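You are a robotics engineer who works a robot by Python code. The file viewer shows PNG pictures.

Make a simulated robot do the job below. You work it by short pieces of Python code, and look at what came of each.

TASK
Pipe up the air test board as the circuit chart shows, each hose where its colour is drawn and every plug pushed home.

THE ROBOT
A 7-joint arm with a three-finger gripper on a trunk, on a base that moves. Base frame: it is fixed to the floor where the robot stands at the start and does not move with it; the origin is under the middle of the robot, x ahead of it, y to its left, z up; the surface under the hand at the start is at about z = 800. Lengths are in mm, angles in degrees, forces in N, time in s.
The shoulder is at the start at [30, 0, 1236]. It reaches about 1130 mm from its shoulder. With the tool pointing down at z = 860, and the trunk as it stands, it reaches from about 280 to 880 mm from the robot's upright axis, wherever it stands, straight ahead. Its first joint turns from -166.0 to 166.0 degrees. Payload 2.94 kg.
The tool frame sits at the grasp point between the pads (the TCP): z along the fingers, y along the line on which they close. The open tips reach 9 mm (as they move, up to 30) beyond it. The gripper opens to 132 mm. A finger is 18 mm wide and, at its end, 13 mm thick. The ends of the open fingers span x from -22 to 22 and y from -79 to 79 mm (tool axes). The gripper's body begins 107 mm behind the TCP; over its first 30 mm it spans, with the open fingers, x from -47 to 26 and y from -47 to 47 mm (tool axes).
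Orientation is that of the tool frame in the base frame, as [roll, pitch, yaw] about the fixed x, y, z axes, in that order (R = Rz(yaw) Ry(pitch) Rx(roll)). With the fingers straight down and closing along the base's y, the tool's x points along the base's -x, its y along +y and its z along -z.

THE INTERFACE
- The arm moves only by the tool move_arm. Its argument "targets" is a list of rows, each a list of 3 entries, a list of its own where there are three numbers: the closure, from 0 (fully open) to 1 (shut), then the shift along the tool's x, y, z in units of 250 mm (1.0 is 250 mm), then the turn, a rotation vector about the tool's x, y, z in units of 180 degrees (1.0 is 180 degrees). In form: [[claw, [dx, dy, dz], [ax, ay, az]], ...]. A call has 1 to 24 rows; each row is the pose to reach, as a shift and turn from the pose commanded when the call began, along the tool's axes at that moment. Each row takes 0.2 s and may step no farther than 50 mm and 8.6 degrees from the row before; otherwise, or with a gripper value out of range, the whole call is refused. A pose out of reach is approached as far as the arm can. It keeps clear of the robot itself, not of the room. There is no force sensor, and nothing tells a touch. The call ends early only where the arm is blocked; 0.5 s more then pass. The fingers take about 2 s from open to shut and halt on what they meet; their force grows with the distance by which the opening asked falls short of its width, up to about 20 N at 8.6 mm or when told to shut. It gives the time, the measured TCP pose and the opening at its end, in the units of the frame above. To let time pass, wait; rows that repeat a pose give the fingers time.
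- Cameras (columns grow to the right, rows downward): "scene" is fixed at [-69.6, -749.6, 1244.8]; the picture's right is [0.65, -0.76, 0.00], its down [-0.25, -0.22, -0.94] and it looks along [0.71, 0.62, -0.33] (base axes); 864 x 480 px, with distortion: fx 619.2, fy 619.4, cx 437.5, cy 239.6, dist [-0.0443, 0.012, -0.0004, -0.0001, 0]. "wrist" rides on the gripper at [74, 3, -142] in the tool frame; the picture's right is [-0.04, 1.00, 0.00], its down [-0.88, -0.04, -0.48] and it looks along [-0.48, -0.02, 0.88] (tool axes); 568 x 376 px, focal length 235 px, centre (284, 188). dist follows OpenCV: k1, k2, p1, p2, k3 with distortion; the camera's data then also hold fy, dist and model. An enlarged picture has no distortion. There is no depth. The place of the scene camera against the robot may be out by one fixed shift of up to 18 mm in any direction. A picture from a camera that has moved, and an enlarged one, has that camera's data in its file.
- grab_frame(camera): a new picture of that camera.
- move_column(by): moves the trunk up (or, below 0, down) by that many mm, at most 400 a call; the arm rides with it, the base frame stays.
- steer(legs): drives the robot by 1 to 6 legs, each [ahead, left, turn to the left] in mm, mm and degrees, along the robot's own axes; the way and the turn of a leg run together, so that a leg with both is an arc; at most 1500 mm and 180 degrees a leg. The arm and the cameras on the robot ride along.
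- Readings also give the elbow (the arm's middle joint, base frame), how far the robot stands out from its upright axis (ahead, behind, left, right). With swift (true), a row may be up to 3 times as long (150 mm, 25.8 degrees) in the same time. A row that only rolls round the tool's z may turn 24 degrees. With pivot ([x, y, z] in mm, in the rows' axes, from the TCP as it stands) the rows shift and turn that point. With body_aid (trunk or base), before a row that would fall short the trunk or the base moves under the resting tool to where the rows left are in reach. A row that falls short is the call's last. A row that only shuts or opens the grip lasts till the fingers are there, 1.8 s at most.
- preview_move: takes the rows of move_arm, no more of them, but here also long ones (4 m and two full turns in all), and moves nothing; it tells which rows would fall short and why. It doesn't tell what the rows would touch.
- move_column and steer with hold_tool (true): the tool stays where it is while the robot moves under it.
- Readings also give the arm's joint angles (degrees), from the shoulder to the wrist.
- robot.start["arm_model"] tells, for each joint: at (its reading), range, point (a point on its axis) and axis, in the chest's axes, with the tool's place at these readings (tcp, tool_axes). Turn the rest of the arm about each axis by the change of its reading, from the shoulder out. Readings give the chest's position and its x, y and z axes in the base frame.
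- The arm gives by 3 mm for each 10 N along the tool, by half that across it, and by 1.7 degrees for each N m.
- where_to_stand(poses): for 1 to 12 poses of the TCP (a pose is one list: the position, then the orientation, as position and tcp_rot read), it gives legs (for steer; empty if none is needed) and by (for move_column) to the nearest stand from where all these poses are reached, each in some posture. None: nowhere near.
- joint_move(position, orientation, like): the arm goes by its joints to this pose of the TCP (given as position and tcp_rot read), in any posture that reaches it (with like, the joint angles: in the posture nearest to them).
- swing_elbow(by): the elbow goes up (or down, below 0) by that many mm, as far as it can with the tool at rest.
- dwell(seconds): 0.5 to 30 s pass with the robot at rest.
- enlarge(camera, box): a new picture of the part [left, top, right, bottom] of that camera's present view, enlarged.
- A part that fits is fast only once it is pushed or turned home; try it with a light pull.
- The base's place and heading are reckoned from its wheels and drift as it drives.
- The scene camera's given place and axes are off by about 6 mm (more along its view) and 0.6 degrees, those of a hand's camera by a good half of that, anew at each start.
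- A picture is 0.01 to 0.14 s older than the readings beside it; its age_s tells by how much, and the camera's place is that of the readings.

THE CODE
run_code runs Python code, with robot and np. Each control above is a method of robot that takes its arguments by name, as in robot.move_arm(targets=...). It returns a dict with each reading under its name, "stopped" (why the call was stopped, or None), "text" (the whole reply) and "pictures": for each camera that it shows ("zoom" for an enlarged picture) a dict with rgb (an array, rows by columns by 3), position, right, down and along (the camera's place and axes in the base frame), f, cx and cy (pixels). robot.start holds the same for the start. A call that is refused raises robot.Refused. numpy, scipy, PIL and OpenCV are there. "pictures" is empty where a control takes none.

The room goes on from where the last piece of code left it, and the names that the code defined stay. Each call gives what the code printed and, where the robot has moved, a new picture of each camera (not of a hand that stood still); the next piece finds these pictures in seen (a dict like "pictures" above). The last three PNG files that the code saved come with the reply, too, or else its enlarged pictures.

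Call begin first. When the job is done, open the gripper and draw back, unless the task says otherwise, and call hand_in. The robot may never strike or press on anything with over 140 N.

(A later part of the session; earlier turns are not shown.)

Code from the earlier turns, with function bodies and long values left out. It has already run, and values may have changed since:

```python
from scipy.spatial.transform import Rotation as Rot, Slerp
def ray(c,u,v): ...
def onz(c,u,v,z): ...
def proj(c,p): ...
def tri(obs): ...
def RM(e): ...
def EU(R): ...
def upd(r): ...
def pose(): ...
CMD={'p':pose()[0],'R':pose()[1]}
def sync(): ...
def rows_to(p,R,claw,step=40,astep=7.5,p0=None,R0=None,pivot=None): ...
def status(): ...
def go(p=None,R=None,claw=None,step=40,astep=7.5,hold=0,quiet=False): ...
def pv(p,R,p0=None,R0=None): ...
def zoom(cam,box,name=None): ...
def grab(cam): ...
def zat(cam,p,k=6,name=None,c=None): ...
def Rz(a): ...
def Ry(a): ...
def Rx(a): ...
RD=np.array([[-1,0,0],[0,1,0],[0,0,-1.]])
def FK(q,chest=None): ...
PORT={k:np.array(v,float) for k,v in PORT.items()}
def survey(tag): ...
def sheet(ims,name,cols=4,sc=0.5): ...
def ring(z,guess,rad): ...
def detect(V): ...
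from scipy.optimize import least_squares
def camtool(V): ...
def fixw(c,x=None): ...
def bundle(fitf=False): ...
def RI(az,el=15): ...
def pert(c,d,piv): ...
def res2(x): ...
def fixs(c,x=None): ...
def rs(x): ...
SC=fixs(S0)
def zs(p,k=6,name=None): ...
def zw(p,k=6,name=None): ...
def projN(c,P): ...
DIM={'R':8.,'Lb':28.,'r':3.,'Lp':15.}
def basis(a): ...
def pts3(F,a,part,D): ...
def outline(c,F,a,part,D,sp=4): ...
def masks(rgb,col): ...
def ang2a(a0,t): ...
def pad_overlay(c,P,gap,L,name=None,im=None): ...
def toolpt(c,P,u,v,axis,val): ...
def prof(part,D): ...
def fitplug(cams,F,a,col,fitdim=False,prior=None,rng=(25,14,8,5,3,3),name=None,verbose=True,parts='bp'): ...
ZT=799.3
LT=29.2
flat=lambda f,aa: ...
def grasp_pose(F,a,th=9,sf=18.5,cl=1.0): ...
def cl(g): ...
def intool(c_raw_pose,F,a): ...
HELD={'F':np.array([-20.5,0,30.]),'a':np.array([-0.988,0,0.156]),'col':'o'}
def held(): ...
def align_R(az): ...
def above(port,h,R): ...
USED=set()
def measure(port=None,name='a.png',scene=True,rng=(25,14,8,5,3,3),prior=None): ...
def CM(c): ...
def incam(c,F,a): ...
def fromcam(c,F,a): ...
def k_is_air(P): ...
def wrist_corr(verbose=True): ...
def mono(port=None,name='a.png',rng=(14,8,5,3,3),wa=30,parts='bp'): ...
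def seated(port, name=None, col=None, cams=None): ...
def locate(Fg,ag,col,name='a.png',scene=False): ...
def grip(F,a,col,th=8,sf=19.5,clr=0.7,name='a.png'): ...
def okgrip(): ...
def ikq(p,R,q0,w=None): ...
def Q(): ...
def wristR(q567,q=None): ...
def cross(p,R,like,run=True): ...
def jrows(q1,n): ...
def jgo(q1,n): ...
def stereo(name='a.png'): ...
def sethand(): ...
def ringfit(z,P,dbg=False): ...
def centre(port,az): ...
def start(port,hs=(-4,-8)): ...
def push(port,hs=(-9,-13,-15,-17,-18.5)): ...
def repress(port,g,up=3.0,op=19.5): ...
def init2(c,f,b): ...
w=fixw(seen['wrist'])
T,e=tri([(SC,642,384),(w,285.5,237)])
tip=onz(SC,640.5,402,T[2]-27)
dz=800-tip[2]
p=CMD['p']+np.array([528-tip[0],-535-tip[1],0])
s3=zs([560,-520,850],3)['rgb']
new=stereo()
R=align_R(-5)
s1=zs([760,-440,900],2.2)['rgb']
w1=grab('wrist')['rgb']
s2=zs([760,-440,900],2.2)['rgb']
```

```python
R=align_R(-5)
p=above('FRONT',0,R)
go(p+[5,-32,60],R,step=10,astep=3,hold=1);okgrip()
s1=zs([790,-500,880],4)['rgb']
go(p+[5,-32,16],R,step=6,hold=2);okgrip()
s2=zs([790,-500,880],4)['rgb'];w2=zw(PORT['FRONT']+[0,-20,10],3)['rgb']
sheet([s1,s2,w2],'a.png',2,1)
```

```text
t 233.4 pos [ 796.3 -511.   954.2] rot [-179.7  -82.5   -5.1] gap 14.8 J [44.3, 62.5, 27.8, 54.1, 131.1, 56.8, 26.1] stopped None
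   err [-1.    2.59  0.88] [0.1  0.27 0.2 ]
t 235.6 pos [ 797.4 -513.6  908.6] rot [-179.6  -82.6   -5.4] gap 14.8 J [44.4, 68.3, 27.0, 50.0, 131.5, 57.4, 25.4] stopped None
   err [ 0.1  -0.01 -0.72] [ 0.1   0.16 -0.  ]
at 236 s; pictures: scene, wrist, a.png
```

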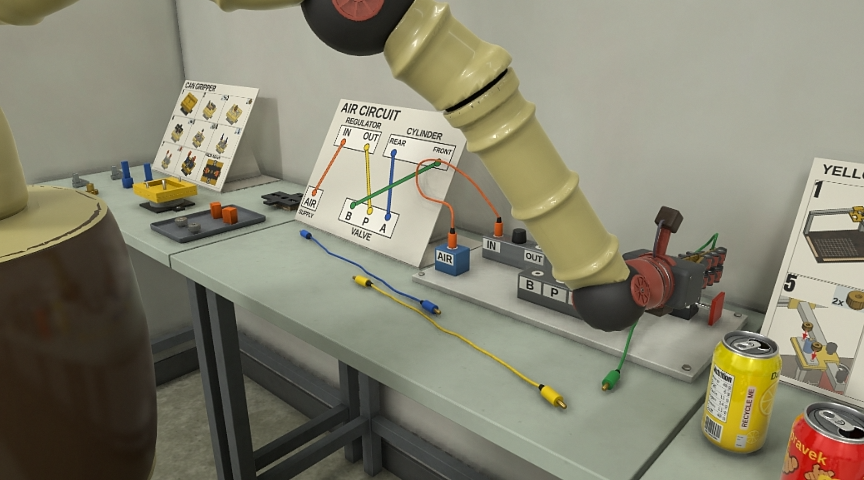

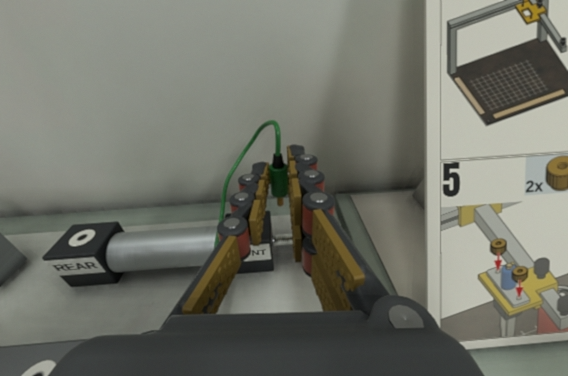

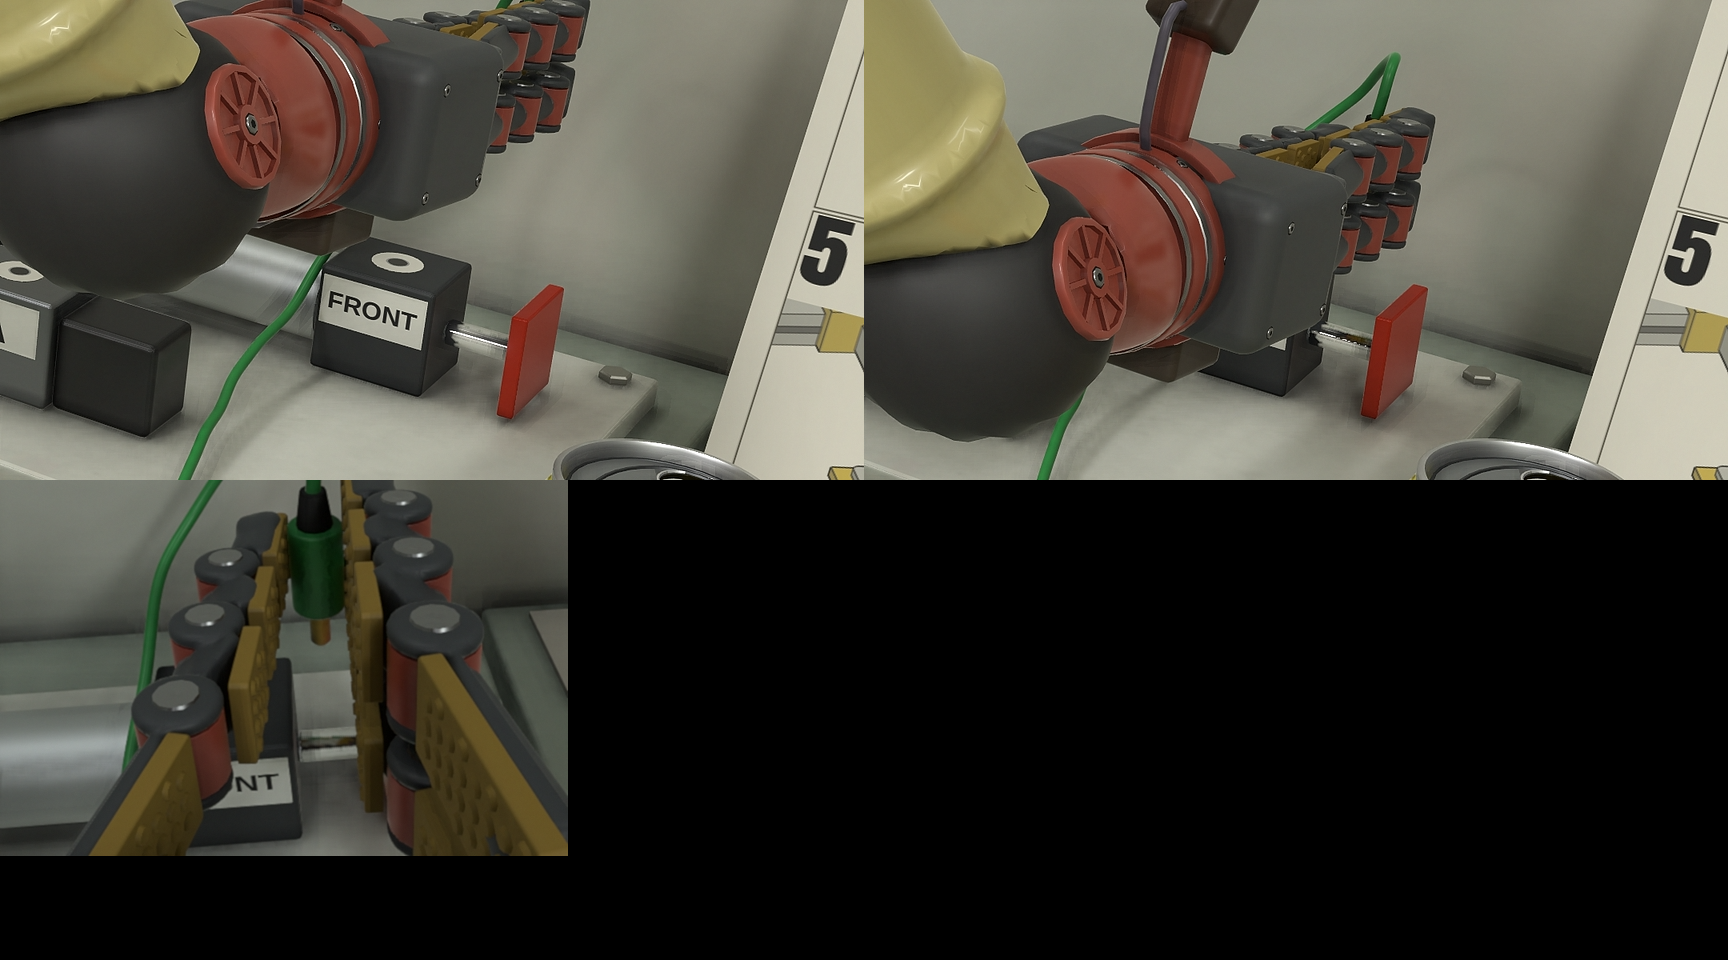

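```python
go(above('FRONT',12,R),R,step=6,hold=2);okgrip()
c=centre('FRONT',-5)
sheet([c['rgb'],zw(PORT['FRONT'],2.5)['rgb']],'a.png',2,1)
zs([760,-480,860],4,'b.png')
```

```text
t 237.5 pos [ 793.4 -479.1  906.4] rot [-179.6  -82.6   -5.4] gap 14.8 J [42.7, 64.9, 30.2, 53.6, 134.9, 59.1, 21.6] stopped None
   err [1.1  2.49 1.08] [ 0.1   0.16 -0.  ]
corr [-0.77 -0.62 -0.58  0.    0.02 -0.01] ['REAR', 'FRONT'] res 0.004860457332071164
moved in hand [ 0.05  0.08 -0.11] [-0.04  0.35 -0.5 ]
tip-port [-0.68  0.26 12.97] F-port [-0.49  0.21 26.47] tilt [-0.79  0.21] cmd F-port [-0.49  0.21 26.47]
corr [-0.4   0.45 -0.17 -0.05  0.01  0.07] ['REAR', 'FRONT'] res 0.007441874480570949
moved in hand [ 0.02  0.05 -0.08] [-0.11  0.26 -0.36]
tip-port [ 0.06 -0.56  8.45] F-port [-0.03 -0.54 21.95] tilt [ 0.37 -0.11] cmd F-port [-0.03 -0.54 21.95]
corr [ 0.36 -0.08  0.53  0.04 -0.01 -0.03] ['REAR', 'FRONT'] res 0.0050601168799238976
moved in hand [ 0.04  0.02 -0.11] [-0.01  0.31 -0.44]
tip-port [ 0.28 -0.41  2.77] F-port [ 0.24 -0.37 16.27] tilt [ 0.13 -0.17] cmd F-port [ 0.24 -0.37 16.27]
corr [-0.14 -0.37  1.17  0.07 -0.01 -0.02] ['REAR', 'FRONT'] res 0.006443993949805031
moved in hand [ 0.02  0.05 -0.1 ] [ 0.01  0.3  -0.43]
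tip-port [-0.1   0.52  2.9 ] F-port [-0.02  0.44 16.4 ] tilt [-0.3   0.31] cmd F-port [-0.02  0.44 16.4 ]
corr [-0.04  0.58  0.37  0.01 -0.    0.02] ['REAR', 'FRONT'] res 0.002047828843155179
moved in hand [ 0.04  0.05 -0.07] [-0.    0.28 -0.39]
tip-port [0.15 0.26 3.06] F-port [ 0.13  0.28 16.56] tilt [ 0.09 -0.06] cmd F-port [ 0.13  0.28 16.56]
at 241 s; pictures: scene, wrist, a.png, b.png
```

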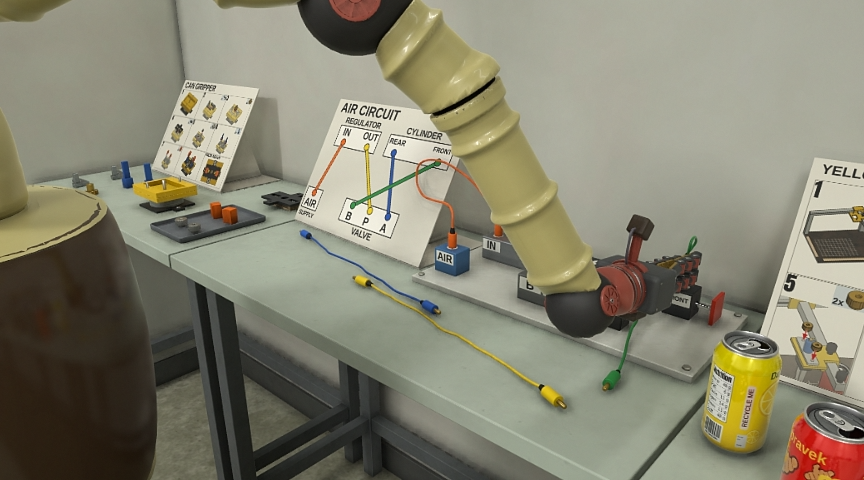

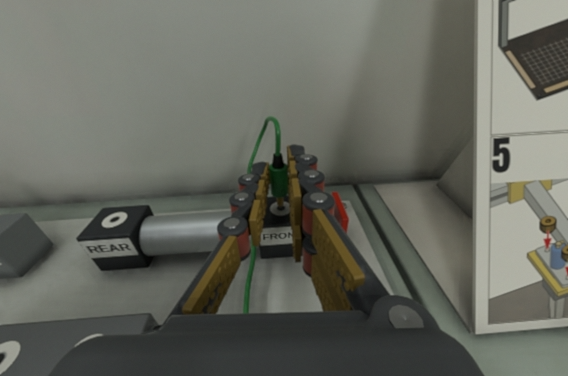

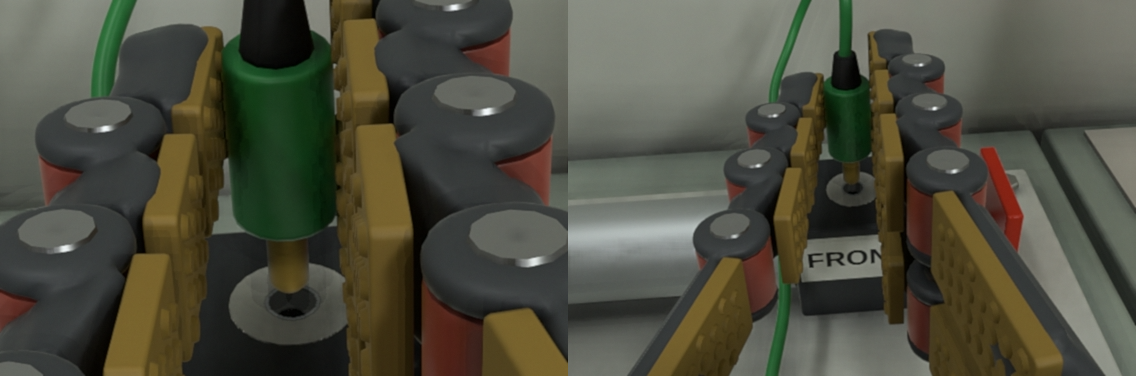

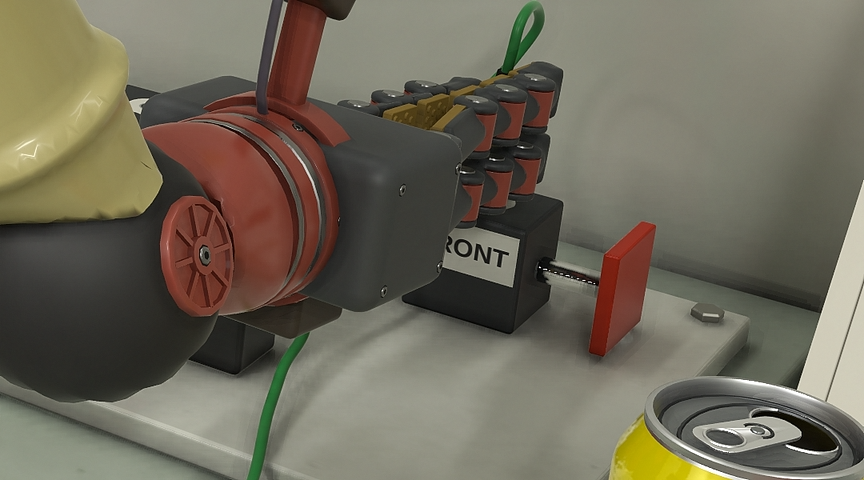

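```python
def repress(port,g,up=3.0,op=19.5):
    go(above(port,g-DIM['Lp']+0.3,CMD['R']),step=2,hold=1,quiet=True)
    go(claw=cl(op),hold=2,quiet=True)
    go(CMD['p']+[0,0,up]+CMD['R'][:,2]*1.5,step=2,hold=1,quiet=True)
    pf=CMD['p'].copy()
    go(claw=1.0,hold=3,quiet=True);okgrip()
    for d in [4.5,6,7.5]:
        go(pf+[0,0,-d],step=2,hold=2)
        F,a,c=seated(port);g2=F[2]-PORT[port][2]
        if g2<0.15: break
    go(pf+[0,0,-g-1.2],step=2,quiet=True)
    go(claw=cl(op+1),hold=2,quiet=True)
    F,a,c2=seated(port)
    return [c['rgb'],c2['rgb']]
def insert(port):
    ims=start(port,(-4,))
    F,a,c=mono(port,name=None,parts='b',wa=200)
    assert F[2]-held()[0][2]<1.8
    i2,g=push(port);ims+=i2
    if g<3.0: ims+=repress(port,g,up=max(3,g+1.5))
    sheet(ims[-6:],'a.png',3,1)
insert('FRONT')
```

```text
corr [-0.21  0.61  0.51  0.04 -0.    0.01] ['REAR', 'FRONT'] res 0.0036070994169441085
moved in hand [-0.    0.01  0.01] [ 0.04  0.03 -0.05]
tip-port [ 0.18 -0.11 -3.23] F-port [ 0.02 -0.1  10.27] tilt [ 0.68 -0.04] cmd F-port [0.  0.  9.5]
corr [-0.21  0.61  0.51  0.04 -0.    0.01] ['REAR', 'FRONT'] res 0.00357328843870681
moved in hand [-0.    0.01  0.01] [ 0.02  0.04 -0.06]
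tip-port [ 0.18 -0.1  -3.23] F-port [ 0.03 -0.09 10.27] tilt [ 0.66 -0.02] cmd F-port [0.  0.  9.5]
corr [-0.44 -0.01 -0.68 -0.03  0.01  0.02] ['REAR'] res 0.0036165851648113953
moved in hand [-0.11 -0.03 -0.02] [-0.21  0.02 -0.02]
tip-port [ 1.05  0.58 -7.94] F-port [0.88 0.51 5.56] tilt [0.74 0.26] cmd F-port [0.  0.  4.5]
corr [ 0.25 -0.11  0.2   0.01 -0.   -0.01] ['REAR'] res 0.0016984180924608267
moved in hand [-0.11 -0.03 -0.04] [-0.09 -0.    0.01]
tip-port [ 0.04 -0.18 -8.7 ] F-port [-0.17 -0.21  4.8 ] tilt [0.87 0.11] cmd F-port [0.  0.  0.5]
corr [-0.14 -0.21 -0.51 -0.03  0.01  0.01] ['REAR'] res 0.002342571267976418
moved in hand [-0.12 -0.06  0.01] [-0.19 -0.01  0.02]
tip-port [ 1.07  0.43 -9.86] F-port [0.8  0.4  3.64] tilt [1.14 0.16] cmd F-port [ 0.   0.  -1.5]
corr [-0.26  0.27 -0.04 -0.    0.    0.02] ['REAR'] res 0.0013165843907061573
moved in hand [-0.2  -0.03  0.02] [-0.14 -0.01  0.02]
tip-port [  1.38   0.3  -10.79] F-port [1.07 0.28 2.71] tilt [1.29 0.08] cmd F-port [ 0.   0.  -3.5]
t 251.9 pos [ 793.5 -480.9  885.1] rot [177.5 -84.1  -2.1] gap 14.9 J [42.8, 69.3, 29.4, 50.1, 135.1, 60.7, 21.2] stopped None
   err [-0.21  0.74  4.16] [-0.1  -0.72  0.42]
corr [ 0.01  0.46  0.58  0.03 -0.01  0.  ] ['REAR'] res 0.00233070654785398
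FRONT F-port [ 0.   -0.03  2.75] tilt [0.16 1.76]
t 252.6 pos [ 793.6 -480.8  885.1] rot [177.5 -84.2  -2.3] gap 14.9 J [42.8, 69.5, 29.3, 49.9, 135.2, 60.7, 21.2] stopped None
   err [-0.11  0.84  5.66] [-0.1  -0.82  0.22]
corr [-0.03  0.52  0.55  0.03 -0.    0.01] ['REAR'] res 0.0025050364719008465
FRONT F-port [ 0.   -0.03  2.71] tilt [0.18 1.58]
t 253.3 pos [ 793.8 -480.9  884.9] rot [177.7 -84.5  -2.3] gap 14.9 J [42.9, 69.9, 29.1, 49.5, 135.1, 60.9, 21.4] stopped None
   err [0.09 0.74 6.96] [-0.09 -1.13  0.42]
corr [ 0.1   0.07  0.22  0.01 -0.   -0.  ] ['REAR'] res 0.0012765837475637472
FRONT F-port [ 0.   -0.03  3.43] tilt [0.06 0.83]
corr [-0.65  1.55  0.13  0.01  0.    0.04] ['REAR'] res 0.003771561234480652
FRONT F-port [ 0.   -0.07  3.22] tilt [0.25 2.98]
at 255 s; pictures: scene, wrist, a.png
```

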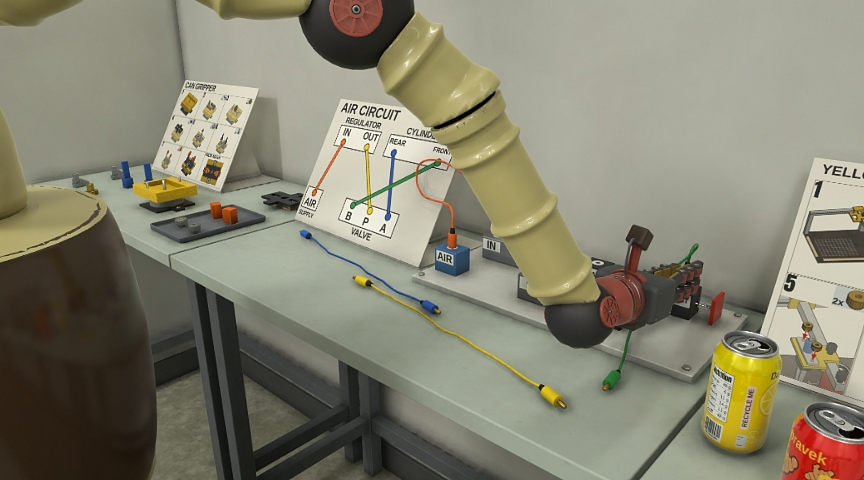

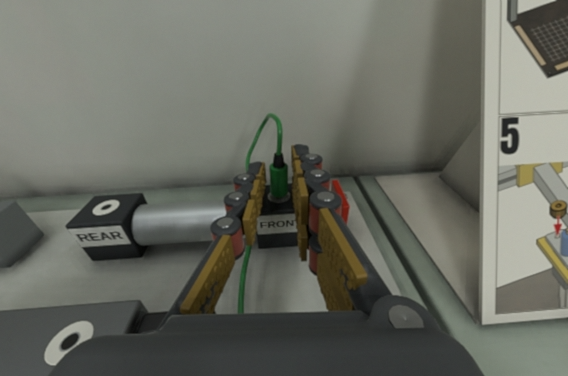

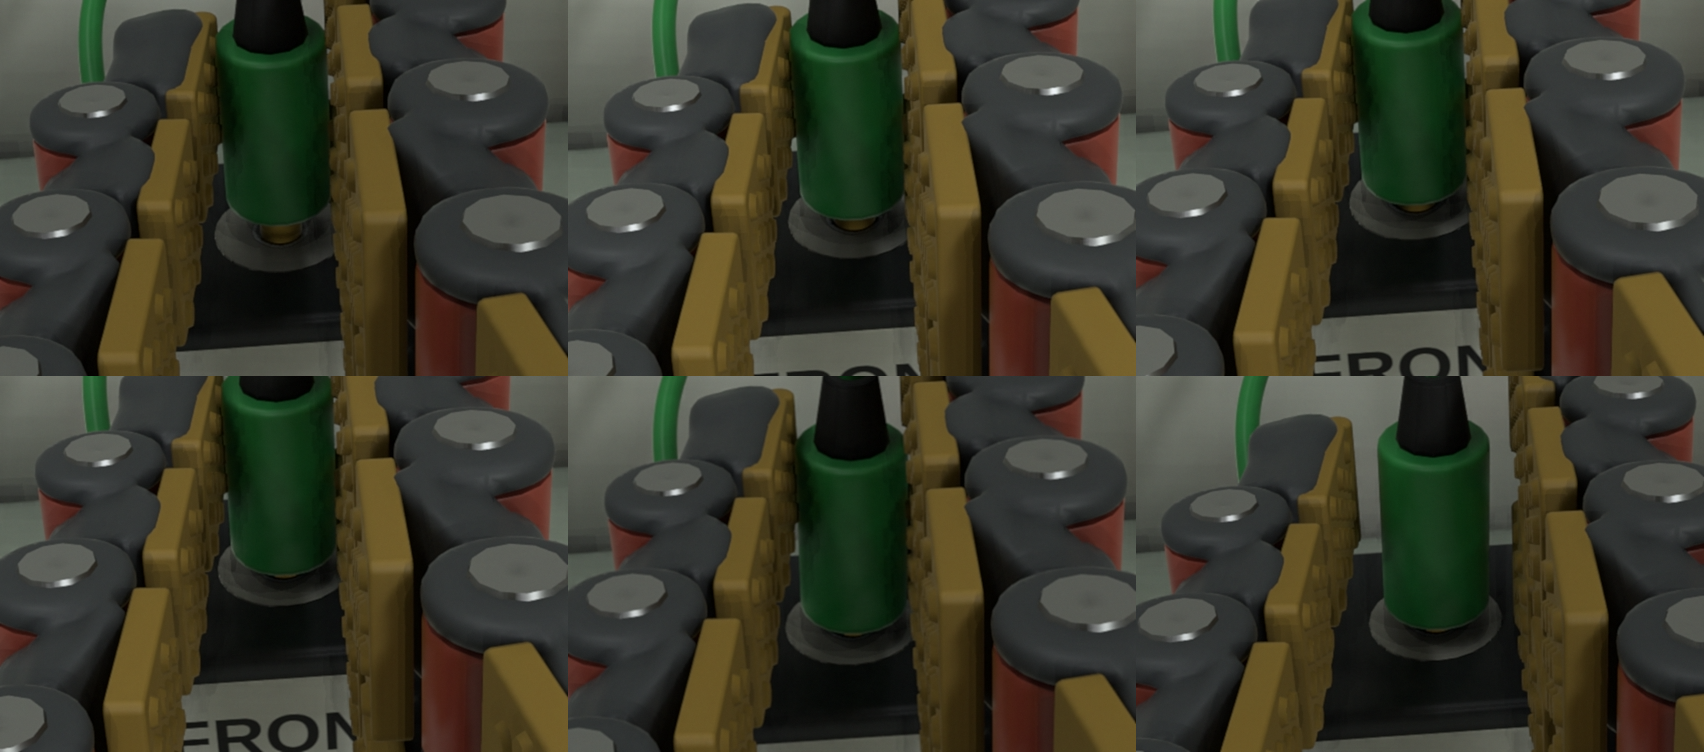

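```python
def wrist_corr(verbose=True):
    w=fixw(grab('wrist'));ob=[]
    for k,p in PORT.items():
        if k in USED or (p-w['position'])@w['along']<50: continue
        u,v=proj(w,p)
        if 15<u<553 and 10<v<(350 if (u<100 or u>470) else 310):
            z=fixw(zat('wrist',p,6,c=w));d=(p-z['position'])@z['along'];uv=ringfit(z,p)
            if uv is not None: ob.append((k,z,uv,d))
    piv=CMD['p'].copy()
    def rf(x): return np.concatenate([(proj(pert(z,x,piv),PORT[k])-uv)*d/z['f']/0.06 for k,z,uv,d in ob]+[x[:3]/.8,x[3:]/.12])
    s=least_squares(rf,np.zeros(6),loss='soft_l1')
    if verbose: print('corr',s.x,[o[0] for o in ob],'res %.2f'%(np.abs(s.fun[:2*len(ob)]).max()*.06 if ob else -1))
    return lambda c: pert(c,s.x,piv)
def about(pt,Rw):
    pt=np.array(pt,float);return pt+Rw@(CMD['p']-pt),Rw@CMD['R']
def pitch(deg): # tips the fingers down by deg about the closing axis
    ax=np.cross([0,0,1.],CMD['R'][:,2]);return Rot.from_rotvec(ax/np.linalg.norm(ax)*np.radians(deg)).as_matrix()
status()
F,a,c=seated('FRONT')
go(CMD['p']+[0,0,3.0],step=2,quiet=True)
go(*about(PORT['FRONT']+[0,0,15],pitch(1.0)),hold=2)
F,a,c=seated('FRONT');ims=[c['rgb']]
pf=CMD['p'].copy()
go(claw=1.0,hold=3);okgrip()
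F,a,c=seated('FRONT');ims.append(c['rgb'])
for d in [5,7,8.5,10]:
    go(pf+[0,0,-d],step=2,hold=2)
    F,a,c=seated('FRONT');ims.append(c['rgb'])
    if F[2]-PORT['FRONT'][2]<0.3: break
sheet(ims,'a.png',3,1)
zs([790,-480,860],6,'b.png')
```

```text
t 255.2 pos [ 792.4 -481.4  882.3] rot [178.5 -83.3  -3.6] gap 21.1 J [42.8, 68.8, 29.7, 50.7, 135.3, 60.1, 21.0] stopped None
corr [-0.65  1.55  0.13  0.01  0.    0.04] ['REAR'] res 0.00
FRONT F-port [ 0.   -0.07  3.18] tilt [0.09 2.98]
t 256.6 pos [ 792.6 -480.5  885.7] rot [179.1 -82.5  -4.1] gap 21.1 J [42.7, 68.0, 29.7, 51.3, 134.9, 59.2, 21.3] stopped None
   err [-1.35  1.17  0.74] [ 0.09 -0.13  0.01]
corr [-0.64 -0.29 -0.06  0.01 -0.03  0.04] ['A', 'REAR'] res 0.01
FRONT F-port [ 0.   -0.07  3.57] tilt [0.29 2.88]
t 258.2 pos [ 793.1 -481.8  885.5] rot [179.5 -82.4  -4.4] gap 14.6 J [42.7, 67.8, 29.7, 51.5, 134.9, 59.2, 21.4] stopped None
   err [-0.85 -0.13  0.54] [ 0.15 -0.04  0.11]
corr [-0.58  0.11 -0.78 -0.03  0.02  0.02] ['A', 'REAR'] res 0.00
FRONT F-port [ 0.   -0.05  3.36] tilt [-0.07  1.38]
t 259.3 pos [ 793.5 -482.3  885.2] rot [179.9 -83.   -4.6] gap 14.6 J [42.8, 68.8, 29.3, 50.5, 134.7, 59.4, 21.8] stopped None
   err [-0.45 -0.63  5.24] [ 0.16 -0.64  0.3 ]
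corr [-0.37  1.69  0.42  0.03 -0.    0.03] ['REAR'] res 0.00
FRONT F-port [-0.   -0.02  3.9 ] tilt [-0.06  1.1 ]
t 260.0 pos [ 793.6 -482.3  885.1] rot [179.7 -83.1  -4.3] gap 14.6 J [42.7, 69.0, 29.2, 50.4, 134.8, 59.5, 21.7] stopped None
   err [-0.35 -0.63  7.14] [ 0.12 -0.74  0.4 ]
corr [-0.35 -0.13 -0.08 -0.01  0.01 -0.02] ['A', 'REAR'] res 0.00
FRONT F-port [-0.   -0.01  4.25] tilt [-0.06  1.05]
t 260.7 pos [ 794.  -481.4  884.2] rot [179.1 -83.5  -3.8] gap 14.6 J [42.7, 69.3, 29.1, 50.0, 134.9, 59.7, 21.7] stopped None
   err [0.05 0.27 7.74] [ 0.02 -1.13  0.31]
corr [-0.51  0.57 -0.04  0.    0.    0.03] ['REAR'] res 0.00
FRONT F-port [ 0.   -0.04  3.56] tilt [0.04 1.94]
t 261.5 pos [ 795.2 -481.7  881.2] rot [179.6 -83.4  -4.2] gap 14.6 J [42.8, 69.7, 29.0, 49.8, 134.8, 59.7, 21.8] stopped None
   err [ 1.25 -0.03  6.24] [ 0.09 -1.04  0.41]
corr [-0.32  0.19  0.28  0.03 -0.03  0.05] ['A', 'REAR'] res 0.01
FRONT F-port [-0.   -0.    0.07] tilt [0.   0.12]
at 262 s; pictures: scene, wrist, a.png, b.png
```

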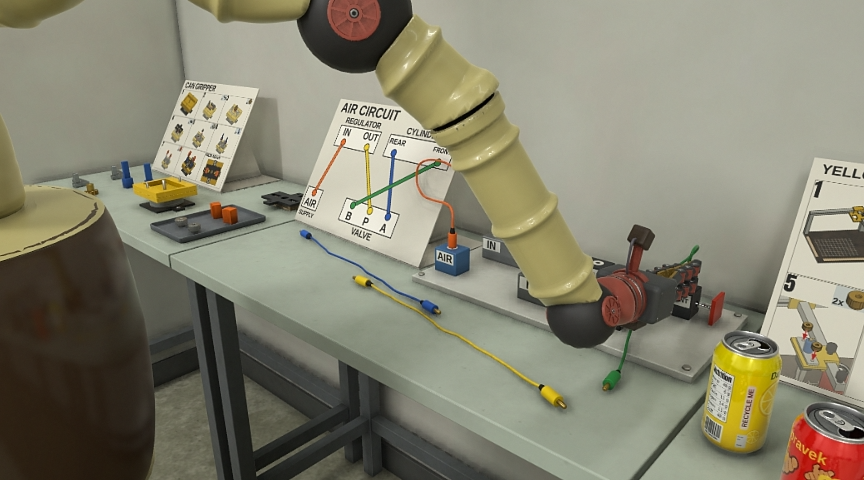

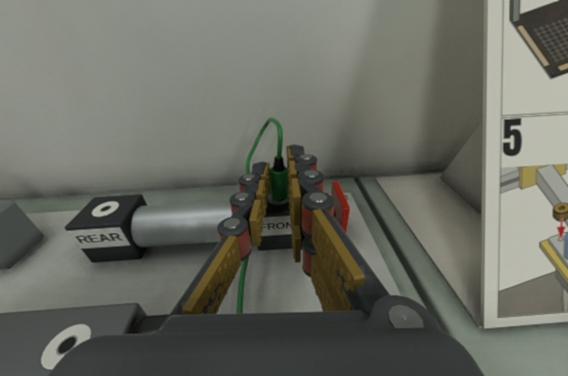

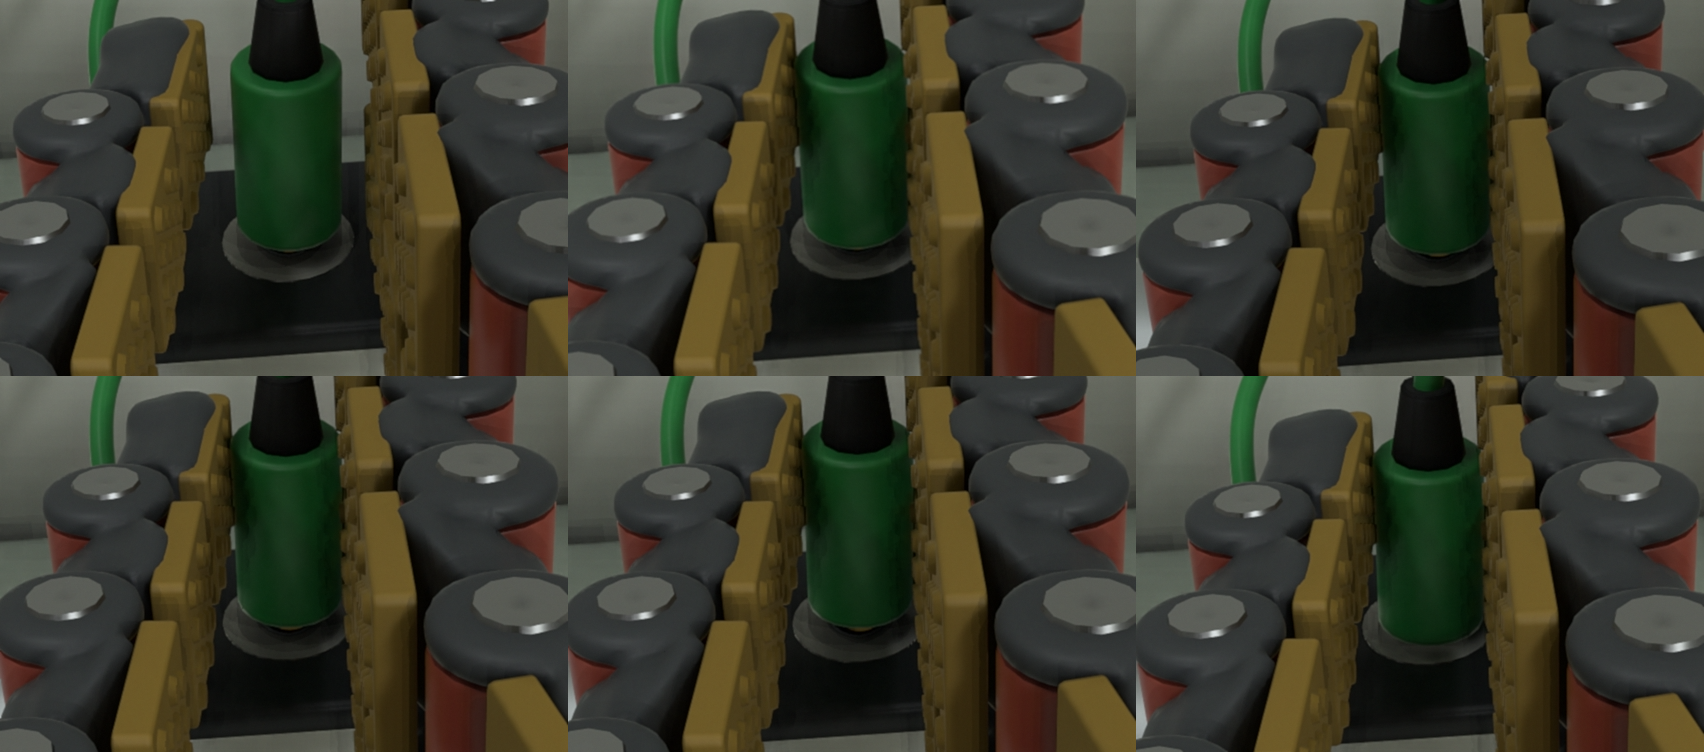

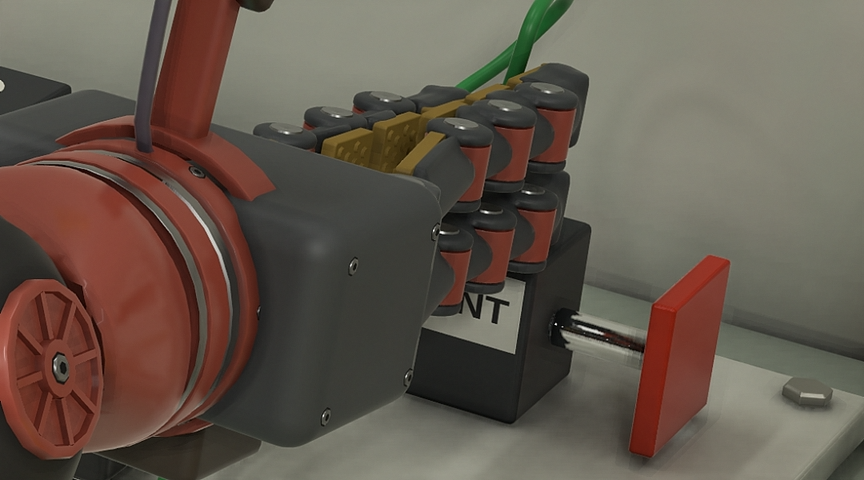

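```python
go(CMD['p']+[0,0,5.5],step=2,hold=1)
go(claw=cl(22),hold=2)
go(CMD['p']-CMD['R'][:,2]*45+[0,0,10],step=10)
F,a,c=seated('FRONT')
USED.add('FRONT')
go(CMD['p']+[-50,30,70],RI(0,20),step=20,astep=4)
go([600,-330,1010],RI(35,55),step=30,astep=6)
z1=zs(PORT['FRONT']+[0,0,20],6,'a.png')
F,a,c=seated('FRONT',cams=[z1])
go([560,-200,940],Rz(-90)@RD,step=30,astep=6,hold=2)
zb=zw([580,-175,807],3,'b.png')
```

```text
t 262.4 pos [ 795.3 -481.5  881.2] rot [179.3 -82.9  -4.1] gap 14.6 J [42.7, 68.7, 29.5, 50.6, 135.0, 59.4, 21.4] stopped None
   err [1.35 0.17 0.74] [ 0.09 -0.53  0.21]
t 263.6 pos [ 793.5 -481.3  881.3] rot [176.6 -82.5  -1.6] gap 21.8 J [42.7, 68.5, 29.6, 50.8, 134.9, 59.2, 21.0] stopped None
   err [-0.45  0.37  0.84] [-0.23 -0.12  0.03]
t 265.1 pos [ 749.3 -478.9  896.3] rot [176.9 -82.4  -1.9] gap 21.8 J [45.1, 61.6, 33.9, 57.8, 134.2, 63.0, 18.3] stopped None
   err [-0.22 -1.14 -0.13] [-0.19 -0.02  0.03]
corr [-0.31  0.08 -0.38  0.05 -0.16 -0.01] ['OUT', 'P', 'A', 'REAR', 'FRONT'] res 0.04
FRONT F-port [-0.   -0.08  0.46] tilt [-0.2   1.86]
t 266.7 pos [ 699.1 -447.5  965.8] rot [179.3 -69.9   0.9] gap 21.8 J [47.2, 43.3, 35.2, 74.2, 120.9, 53.6, 24.2] stopped None
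   err [-0.42  0.26 -0.63] [-0.24  0.1   0.24]
t 269.0 pos [ 599.1 -330.2 1010.5] rot [180.  -35.   35.1] gap 21.8 J [43.5, 31.5, 21.2, 89.9, 54.5, 43.8, 58.6] stopped None
   err [-0.9 -0.2  0.5] [ 0.  -0.   0.1]
FRONT F-port [ 0.01 -0.05  0.13] tilt [-0.76  2.19]
t 272.3 pos [ 559. -200.  939.] rot [179.9   0.1  90.1] gap 21.8 J [20.8, 29.6, 22.2, 97.4, 0.0, 30.4, 69.0] stopped None
   err [-1.  0. -1.] [-0.1 -0.1  0.1]
at 272 s; pictures: scene, wrist, a.png, b.png
```

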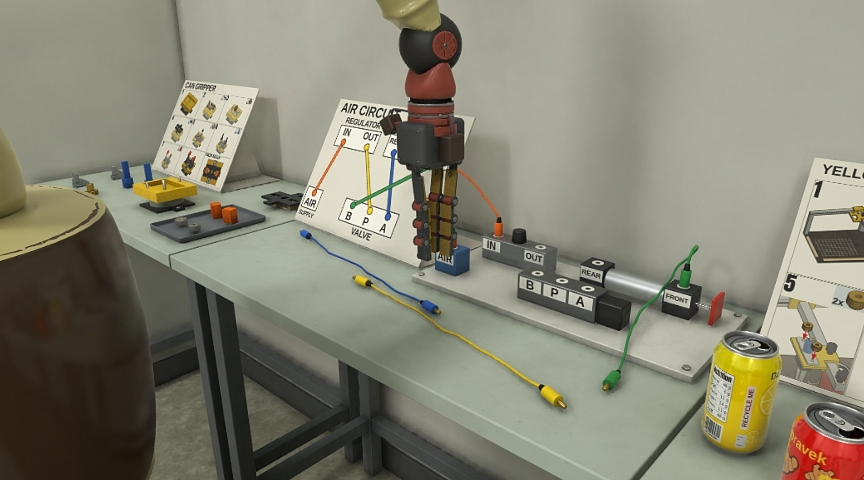

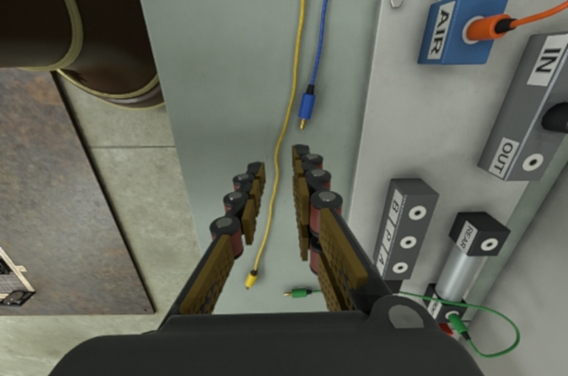

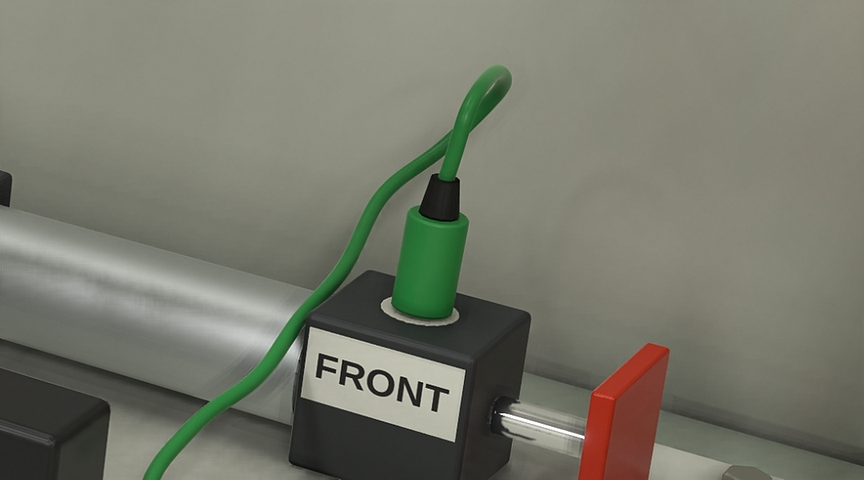

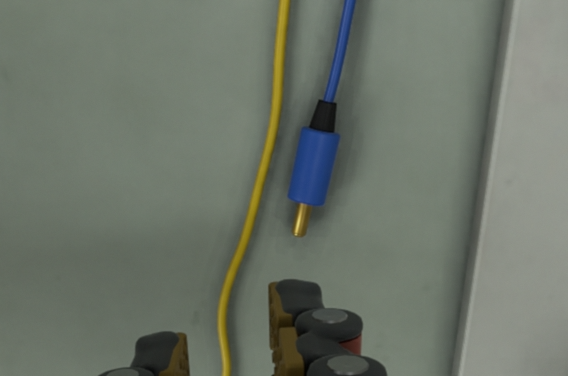

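```python
Fb,ab=init2(zb,(306,201),(321,131));Fb,ab,c=locate(Fb,ab,'b',name=None)
Y=[onz(zb,*uv,801.5) for uv in [(276,110),(262,180),(240,255),(224,300),(225,350)]];print(np.array(Y))
p=Y[3].copy();p[2]=ZT+1.2+LT
go(p+[0,0,25],Rz(-90)@RD,claw=cl(24),step=20,hold=1)
go(p,step=8,hold=1)
s1=zs(Fb,5)['rgb']
go(p+[-42,0,0],step=8,hold=1)
go(CMD['p']+[4,0,40],step=10)
gp,gR=grasp_pose(Fb,ab,th=8,sf=19.5,cl=0.8)
go(gp+[0,0,25],gR,step=20,astep=4,hold=2)
F,a,c=locate(Fb,ab,'b')
sheet([s1,zw(F,3)['rgb']],'b.png',2,1)
```

```text
plug F [ 588.32 -180.04  806.78] a [-0.217, -0.976, 0.0] tip [ 585.39 -193.21  806.78] rms 0.41 [(0, 'b', 86), (0, 'p', 58)] 
[[ 577.57 -147.42  801.5 ]
 [ 571.75 -172.37  801.5 ]
 [ 562.03 -201.65  801.5 ]
 [ 554.52 -220.66  801.5 ]
 [ 553.81 -243.56  801.5 ]]
t 273.9 pos [ 553.4 -220.8  856.4] rot [-179.9    0.1   90.1] gap 24.0 J [22.9, 37.8, 25.1, 92.7, -0.2, 24.2, 67.2] stopped None
   err [-1.12 -0.14  1.7 ] [-0.1  0.1  0.1]
t 275.2 pos [ 554.9 -221.2  831. ] rot [-179.9    0.1   90.1] gap 24.0 J [22.9, 40.4, 25.8, 91.1, -0.3, 22.5, 67.2] stopped None
   err [ 0.38 -0.54  1.3 ] [-0.1  0.1  0.1]
t 276.7 pos [ 511.4 -220.2  830.1] rot [-180.     0.1   90.1] gap 24.0 J [24.7, 36.7, 28.4, 96.3, -0.2, 18.2, 65.4] stopped None
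   err [-1.12  0.46  0.4 ] [-0.1 -0.   0.1]
t 278.2 pos [ 515.6 -220.4  869.1] rot [-179.9    0.1   90.1] gap 24.0 J [24.4, 32.9, 27.1, 98.1, -0.3, 21.7, 65.7] stopped None
   err [-0.92  0.26 -0.6 ] [-0.1  0.1  0.1]
t 280.7 pos [ 593.9 -157.6  857.5] rot [-180.     8.    77.5] gap 24.0 J [12.0, 38.7, 26.7, 88.7, -17.9, 26.8, 106.5] stopped None
   err [ 0.46 -0.57  0.38] [-0.    0.    0.05]
plug F [ 588.93 -180.42  806.88] a [-0.219, -0.976, 0.0] tip [ 585.97 -193.59  806.88] rms 0.43 [(0, 'b', 105), (0, 'p', 50)]
at 281 s; pictures: scene, wrist, a.png, b.png
```

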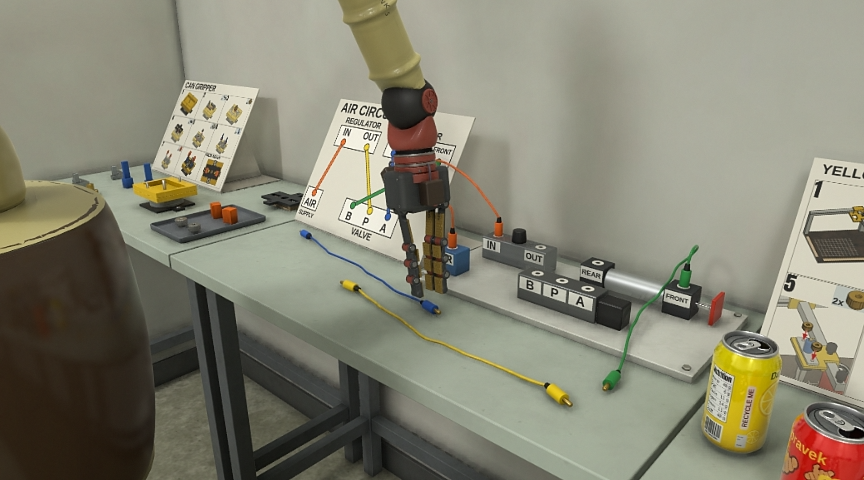

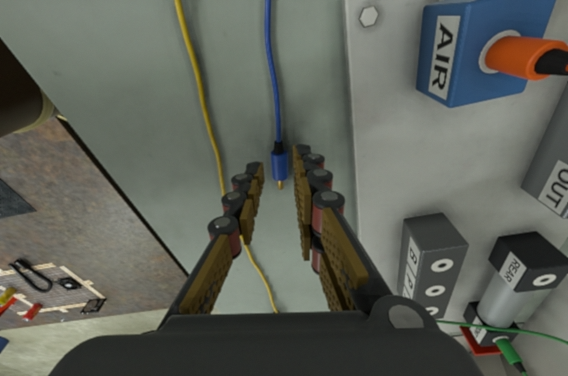

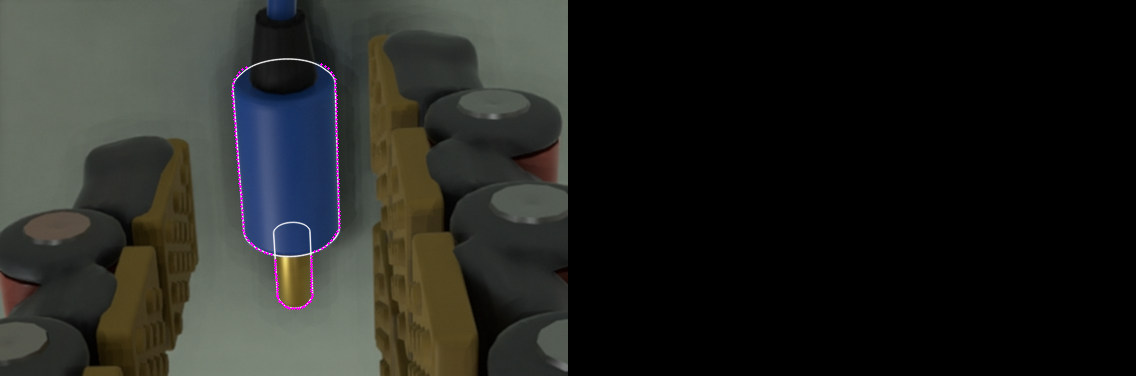

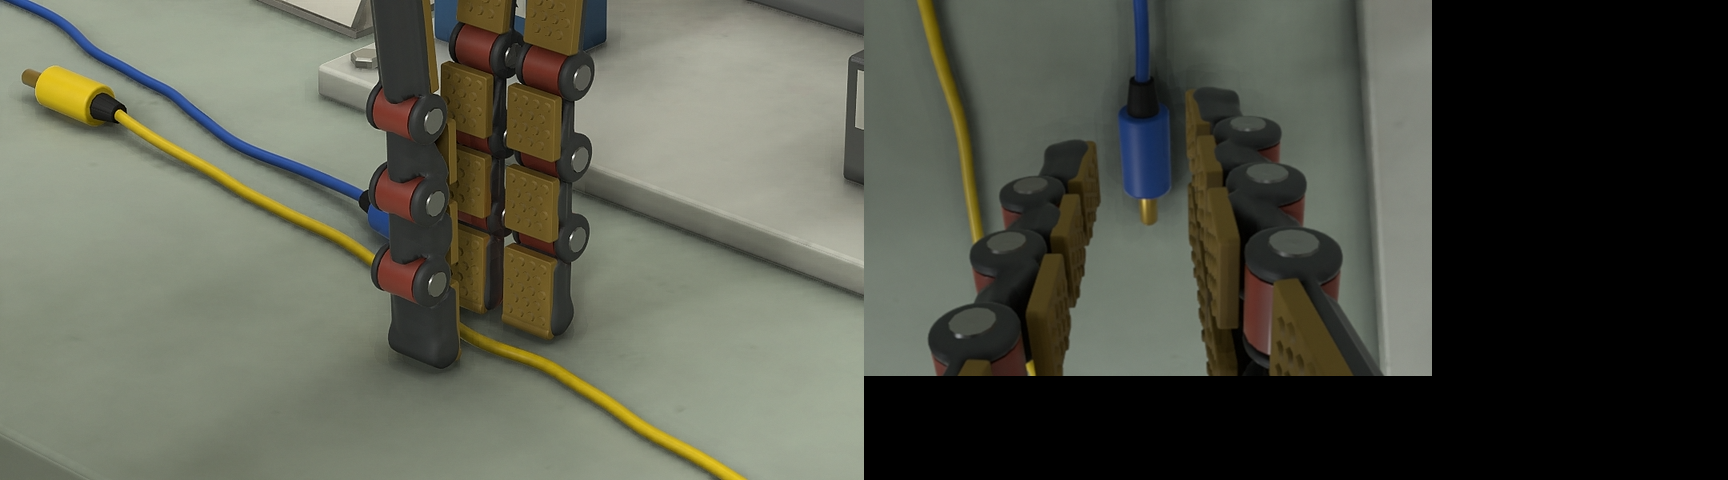

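```python
grip(F,a,'b',th=8,sf=20.0,clr=0.8);okgrip()
go(CMD['p']+[0,0,40],step=10);okgrip()
go([592,-300,930],RI(85,90),step=15,astep=3);okgrip()
s1=grab('scene')['rgb']
go([592,-490,1010],RI(80,75),step=15,astep=3,hold=2);okgrip()
sheet([s1],'b.png',1,1)
```

```text
t 282.1 pos [ 592.5 -158.2  834.4] rot [-179.9    8.    77.5] gap 24.0 J [12.0, 41.0, 27.6, 87.1, -18.9, 25.3, 107.7] stopped None
   err [-1.69 -1.26  2.28] [0.02 0.1  0.12]
t 284.6 pos [ 592.7 -158.6  834.2] rot [-179.8    8.    77.7] gap 14.7 J [12.0, 41.2, 27.4, 87.0, -18.7, 25.6, 107.4] stopped None
   err [-1.49 -1.66  2.08] [0.04 0.19 0.3 ]
plug F [ 588.11 -179.95  806.79] a [-0.22, -0.975, 0.0] tip [ 585.13 -193.12  806.8 ] rms 0.59 [(0, 'b', 114), (0, 'p', 50)] 
cam (array([ -3.65,   4.24, 200.37]), array([0.03, 0.8 , 0.59])) tool [-17.81   0.17  30.18] [-0.99 -0.01  0.14]
t 286.1 pos [ 593.8 -158.1  871.9] rot [-179.8    8.    77.7] gap 14.7 J [12.0, 37.3, 26.5, 89.1, -17.0, 28.2, 105.5] stopped None
   err [-0.39 -1.16 -0.22] [0.04 0.19 0.3 ]
t 289.0 pos [ 592.3 -301.5  931.4] rot [180.    0.1  85.1] gap 14.7 J [28.3, 37.8, 20.8, 84.5, -0.1, 36.7, 66.8] stopped None
   err [ 0.3 -1.5  1.4] [-0.1   0.01  0.1 ]
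t 292.5 pos [ 591.3 -490.1 1010.5] rot [-179.8  -14.8   80.1] gap 14.7 J [45.5, 54.1, 8.1, 58.1, 12.8, 68.7, 48.8] stopped None
   err [-0.7 -0.1  0.5] [-0.16  0.22  0.15]
at 293 s; pictures: scene, wrist, a.png, b.png
```

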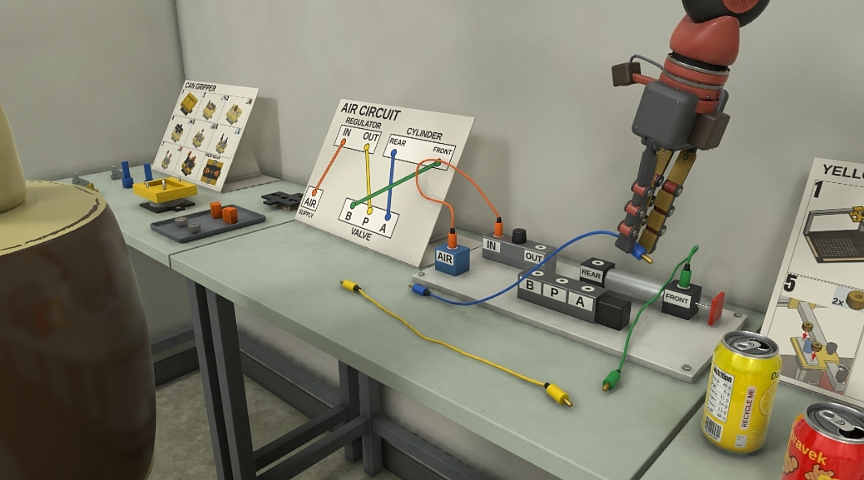

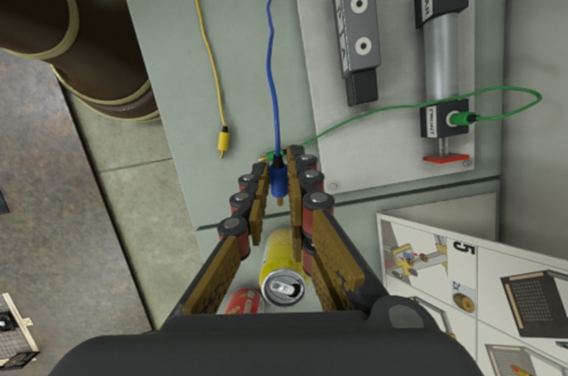

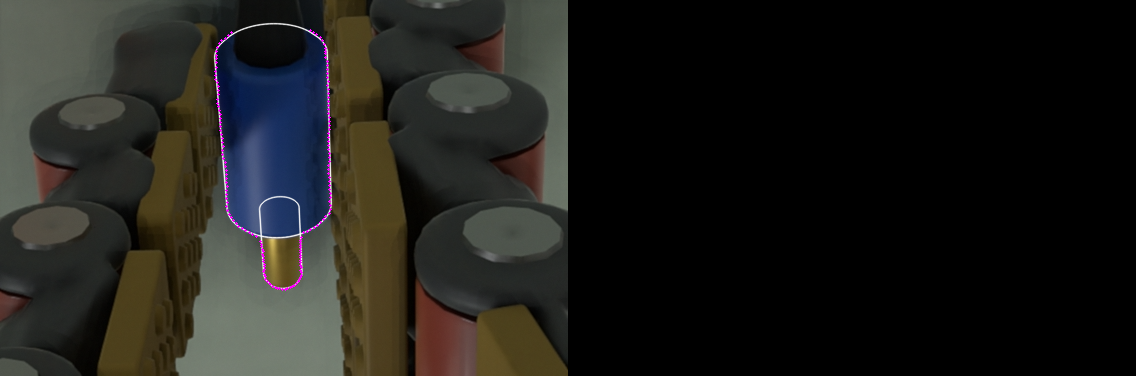

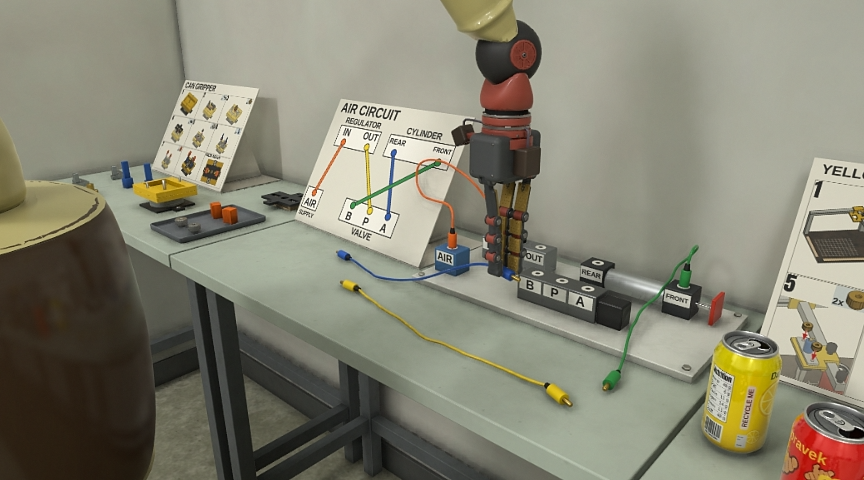

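```python
print(onz(SC,419,290,807))
go([545,-525,1020],RI(70,70),step=12,astep=3,hold=1);okgrip()
s1=grab('scene')['rgb']
go([660,-440,1020],RI(35,45),step=15,astep=3);okgrip()
go([730,-385,985],RI(18,35),step=15,astep=3,hold=2);okgrip()
sethand()
new=stereo()
sheet([s1],'b.png',1,1)
```

```text
[ 627.78 -110.36  807.  ]
t 294.8 pos [ 544.9 -525.2 1019. ] rot [-179.8  -20.    69.9] gap 14.7 J [51.7, 53.6, 8.3, 58.7, 17.9, 71.0, 50.6] stopped None
   err [-0.1 -0.2 -1. ] [ 0.06  0.18 -0.03]
t 298.3 pos [ 659.4 -440.2 1020.6] rot [-180.   -44.9   35.1] gap 14.7 J [49.3, 48.4, 15.1, 68.5, 55.9, 58.3, 60.0] stopped None
   err [-0.6 -0.2  0.6] [-0.06  0.08  0.1 ]
t 300.6 pos [ 730.4 -384.5  985. ] rot [-179.9  -54.8   18. ] gap 14.7 J [42.8, 44.8, 24.5, 73.9, 88.2, 45.7, 46.8] stopped None
   err [0.4 0.5 0. ] [-0.01  0.21  0.08]
corr [-0.23  0.35  0.22  0.   -0.02  0.02] ['OUT', 'B', 'A'] res 0.05
plug F [ 741.3  -380.76  951.59] a [-0.447, -0.148, -0.882] tip [ 735.26 -382.76  939.68] rms 0.52 [(0, 'b', 62), (0, 'p', 51), (1, 'b', 15), (1, 'p', 45)] 
was (array([ -3.65,   4.24, 200.37]), array([0.03, 0.8 , 0.59])) 
stereo (array([ -3.61,   4.27, 200.43]), array([0.04, 0.81, 0.58]))
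at 301 s; pictures: scene, wrist, a.png, b.png
```

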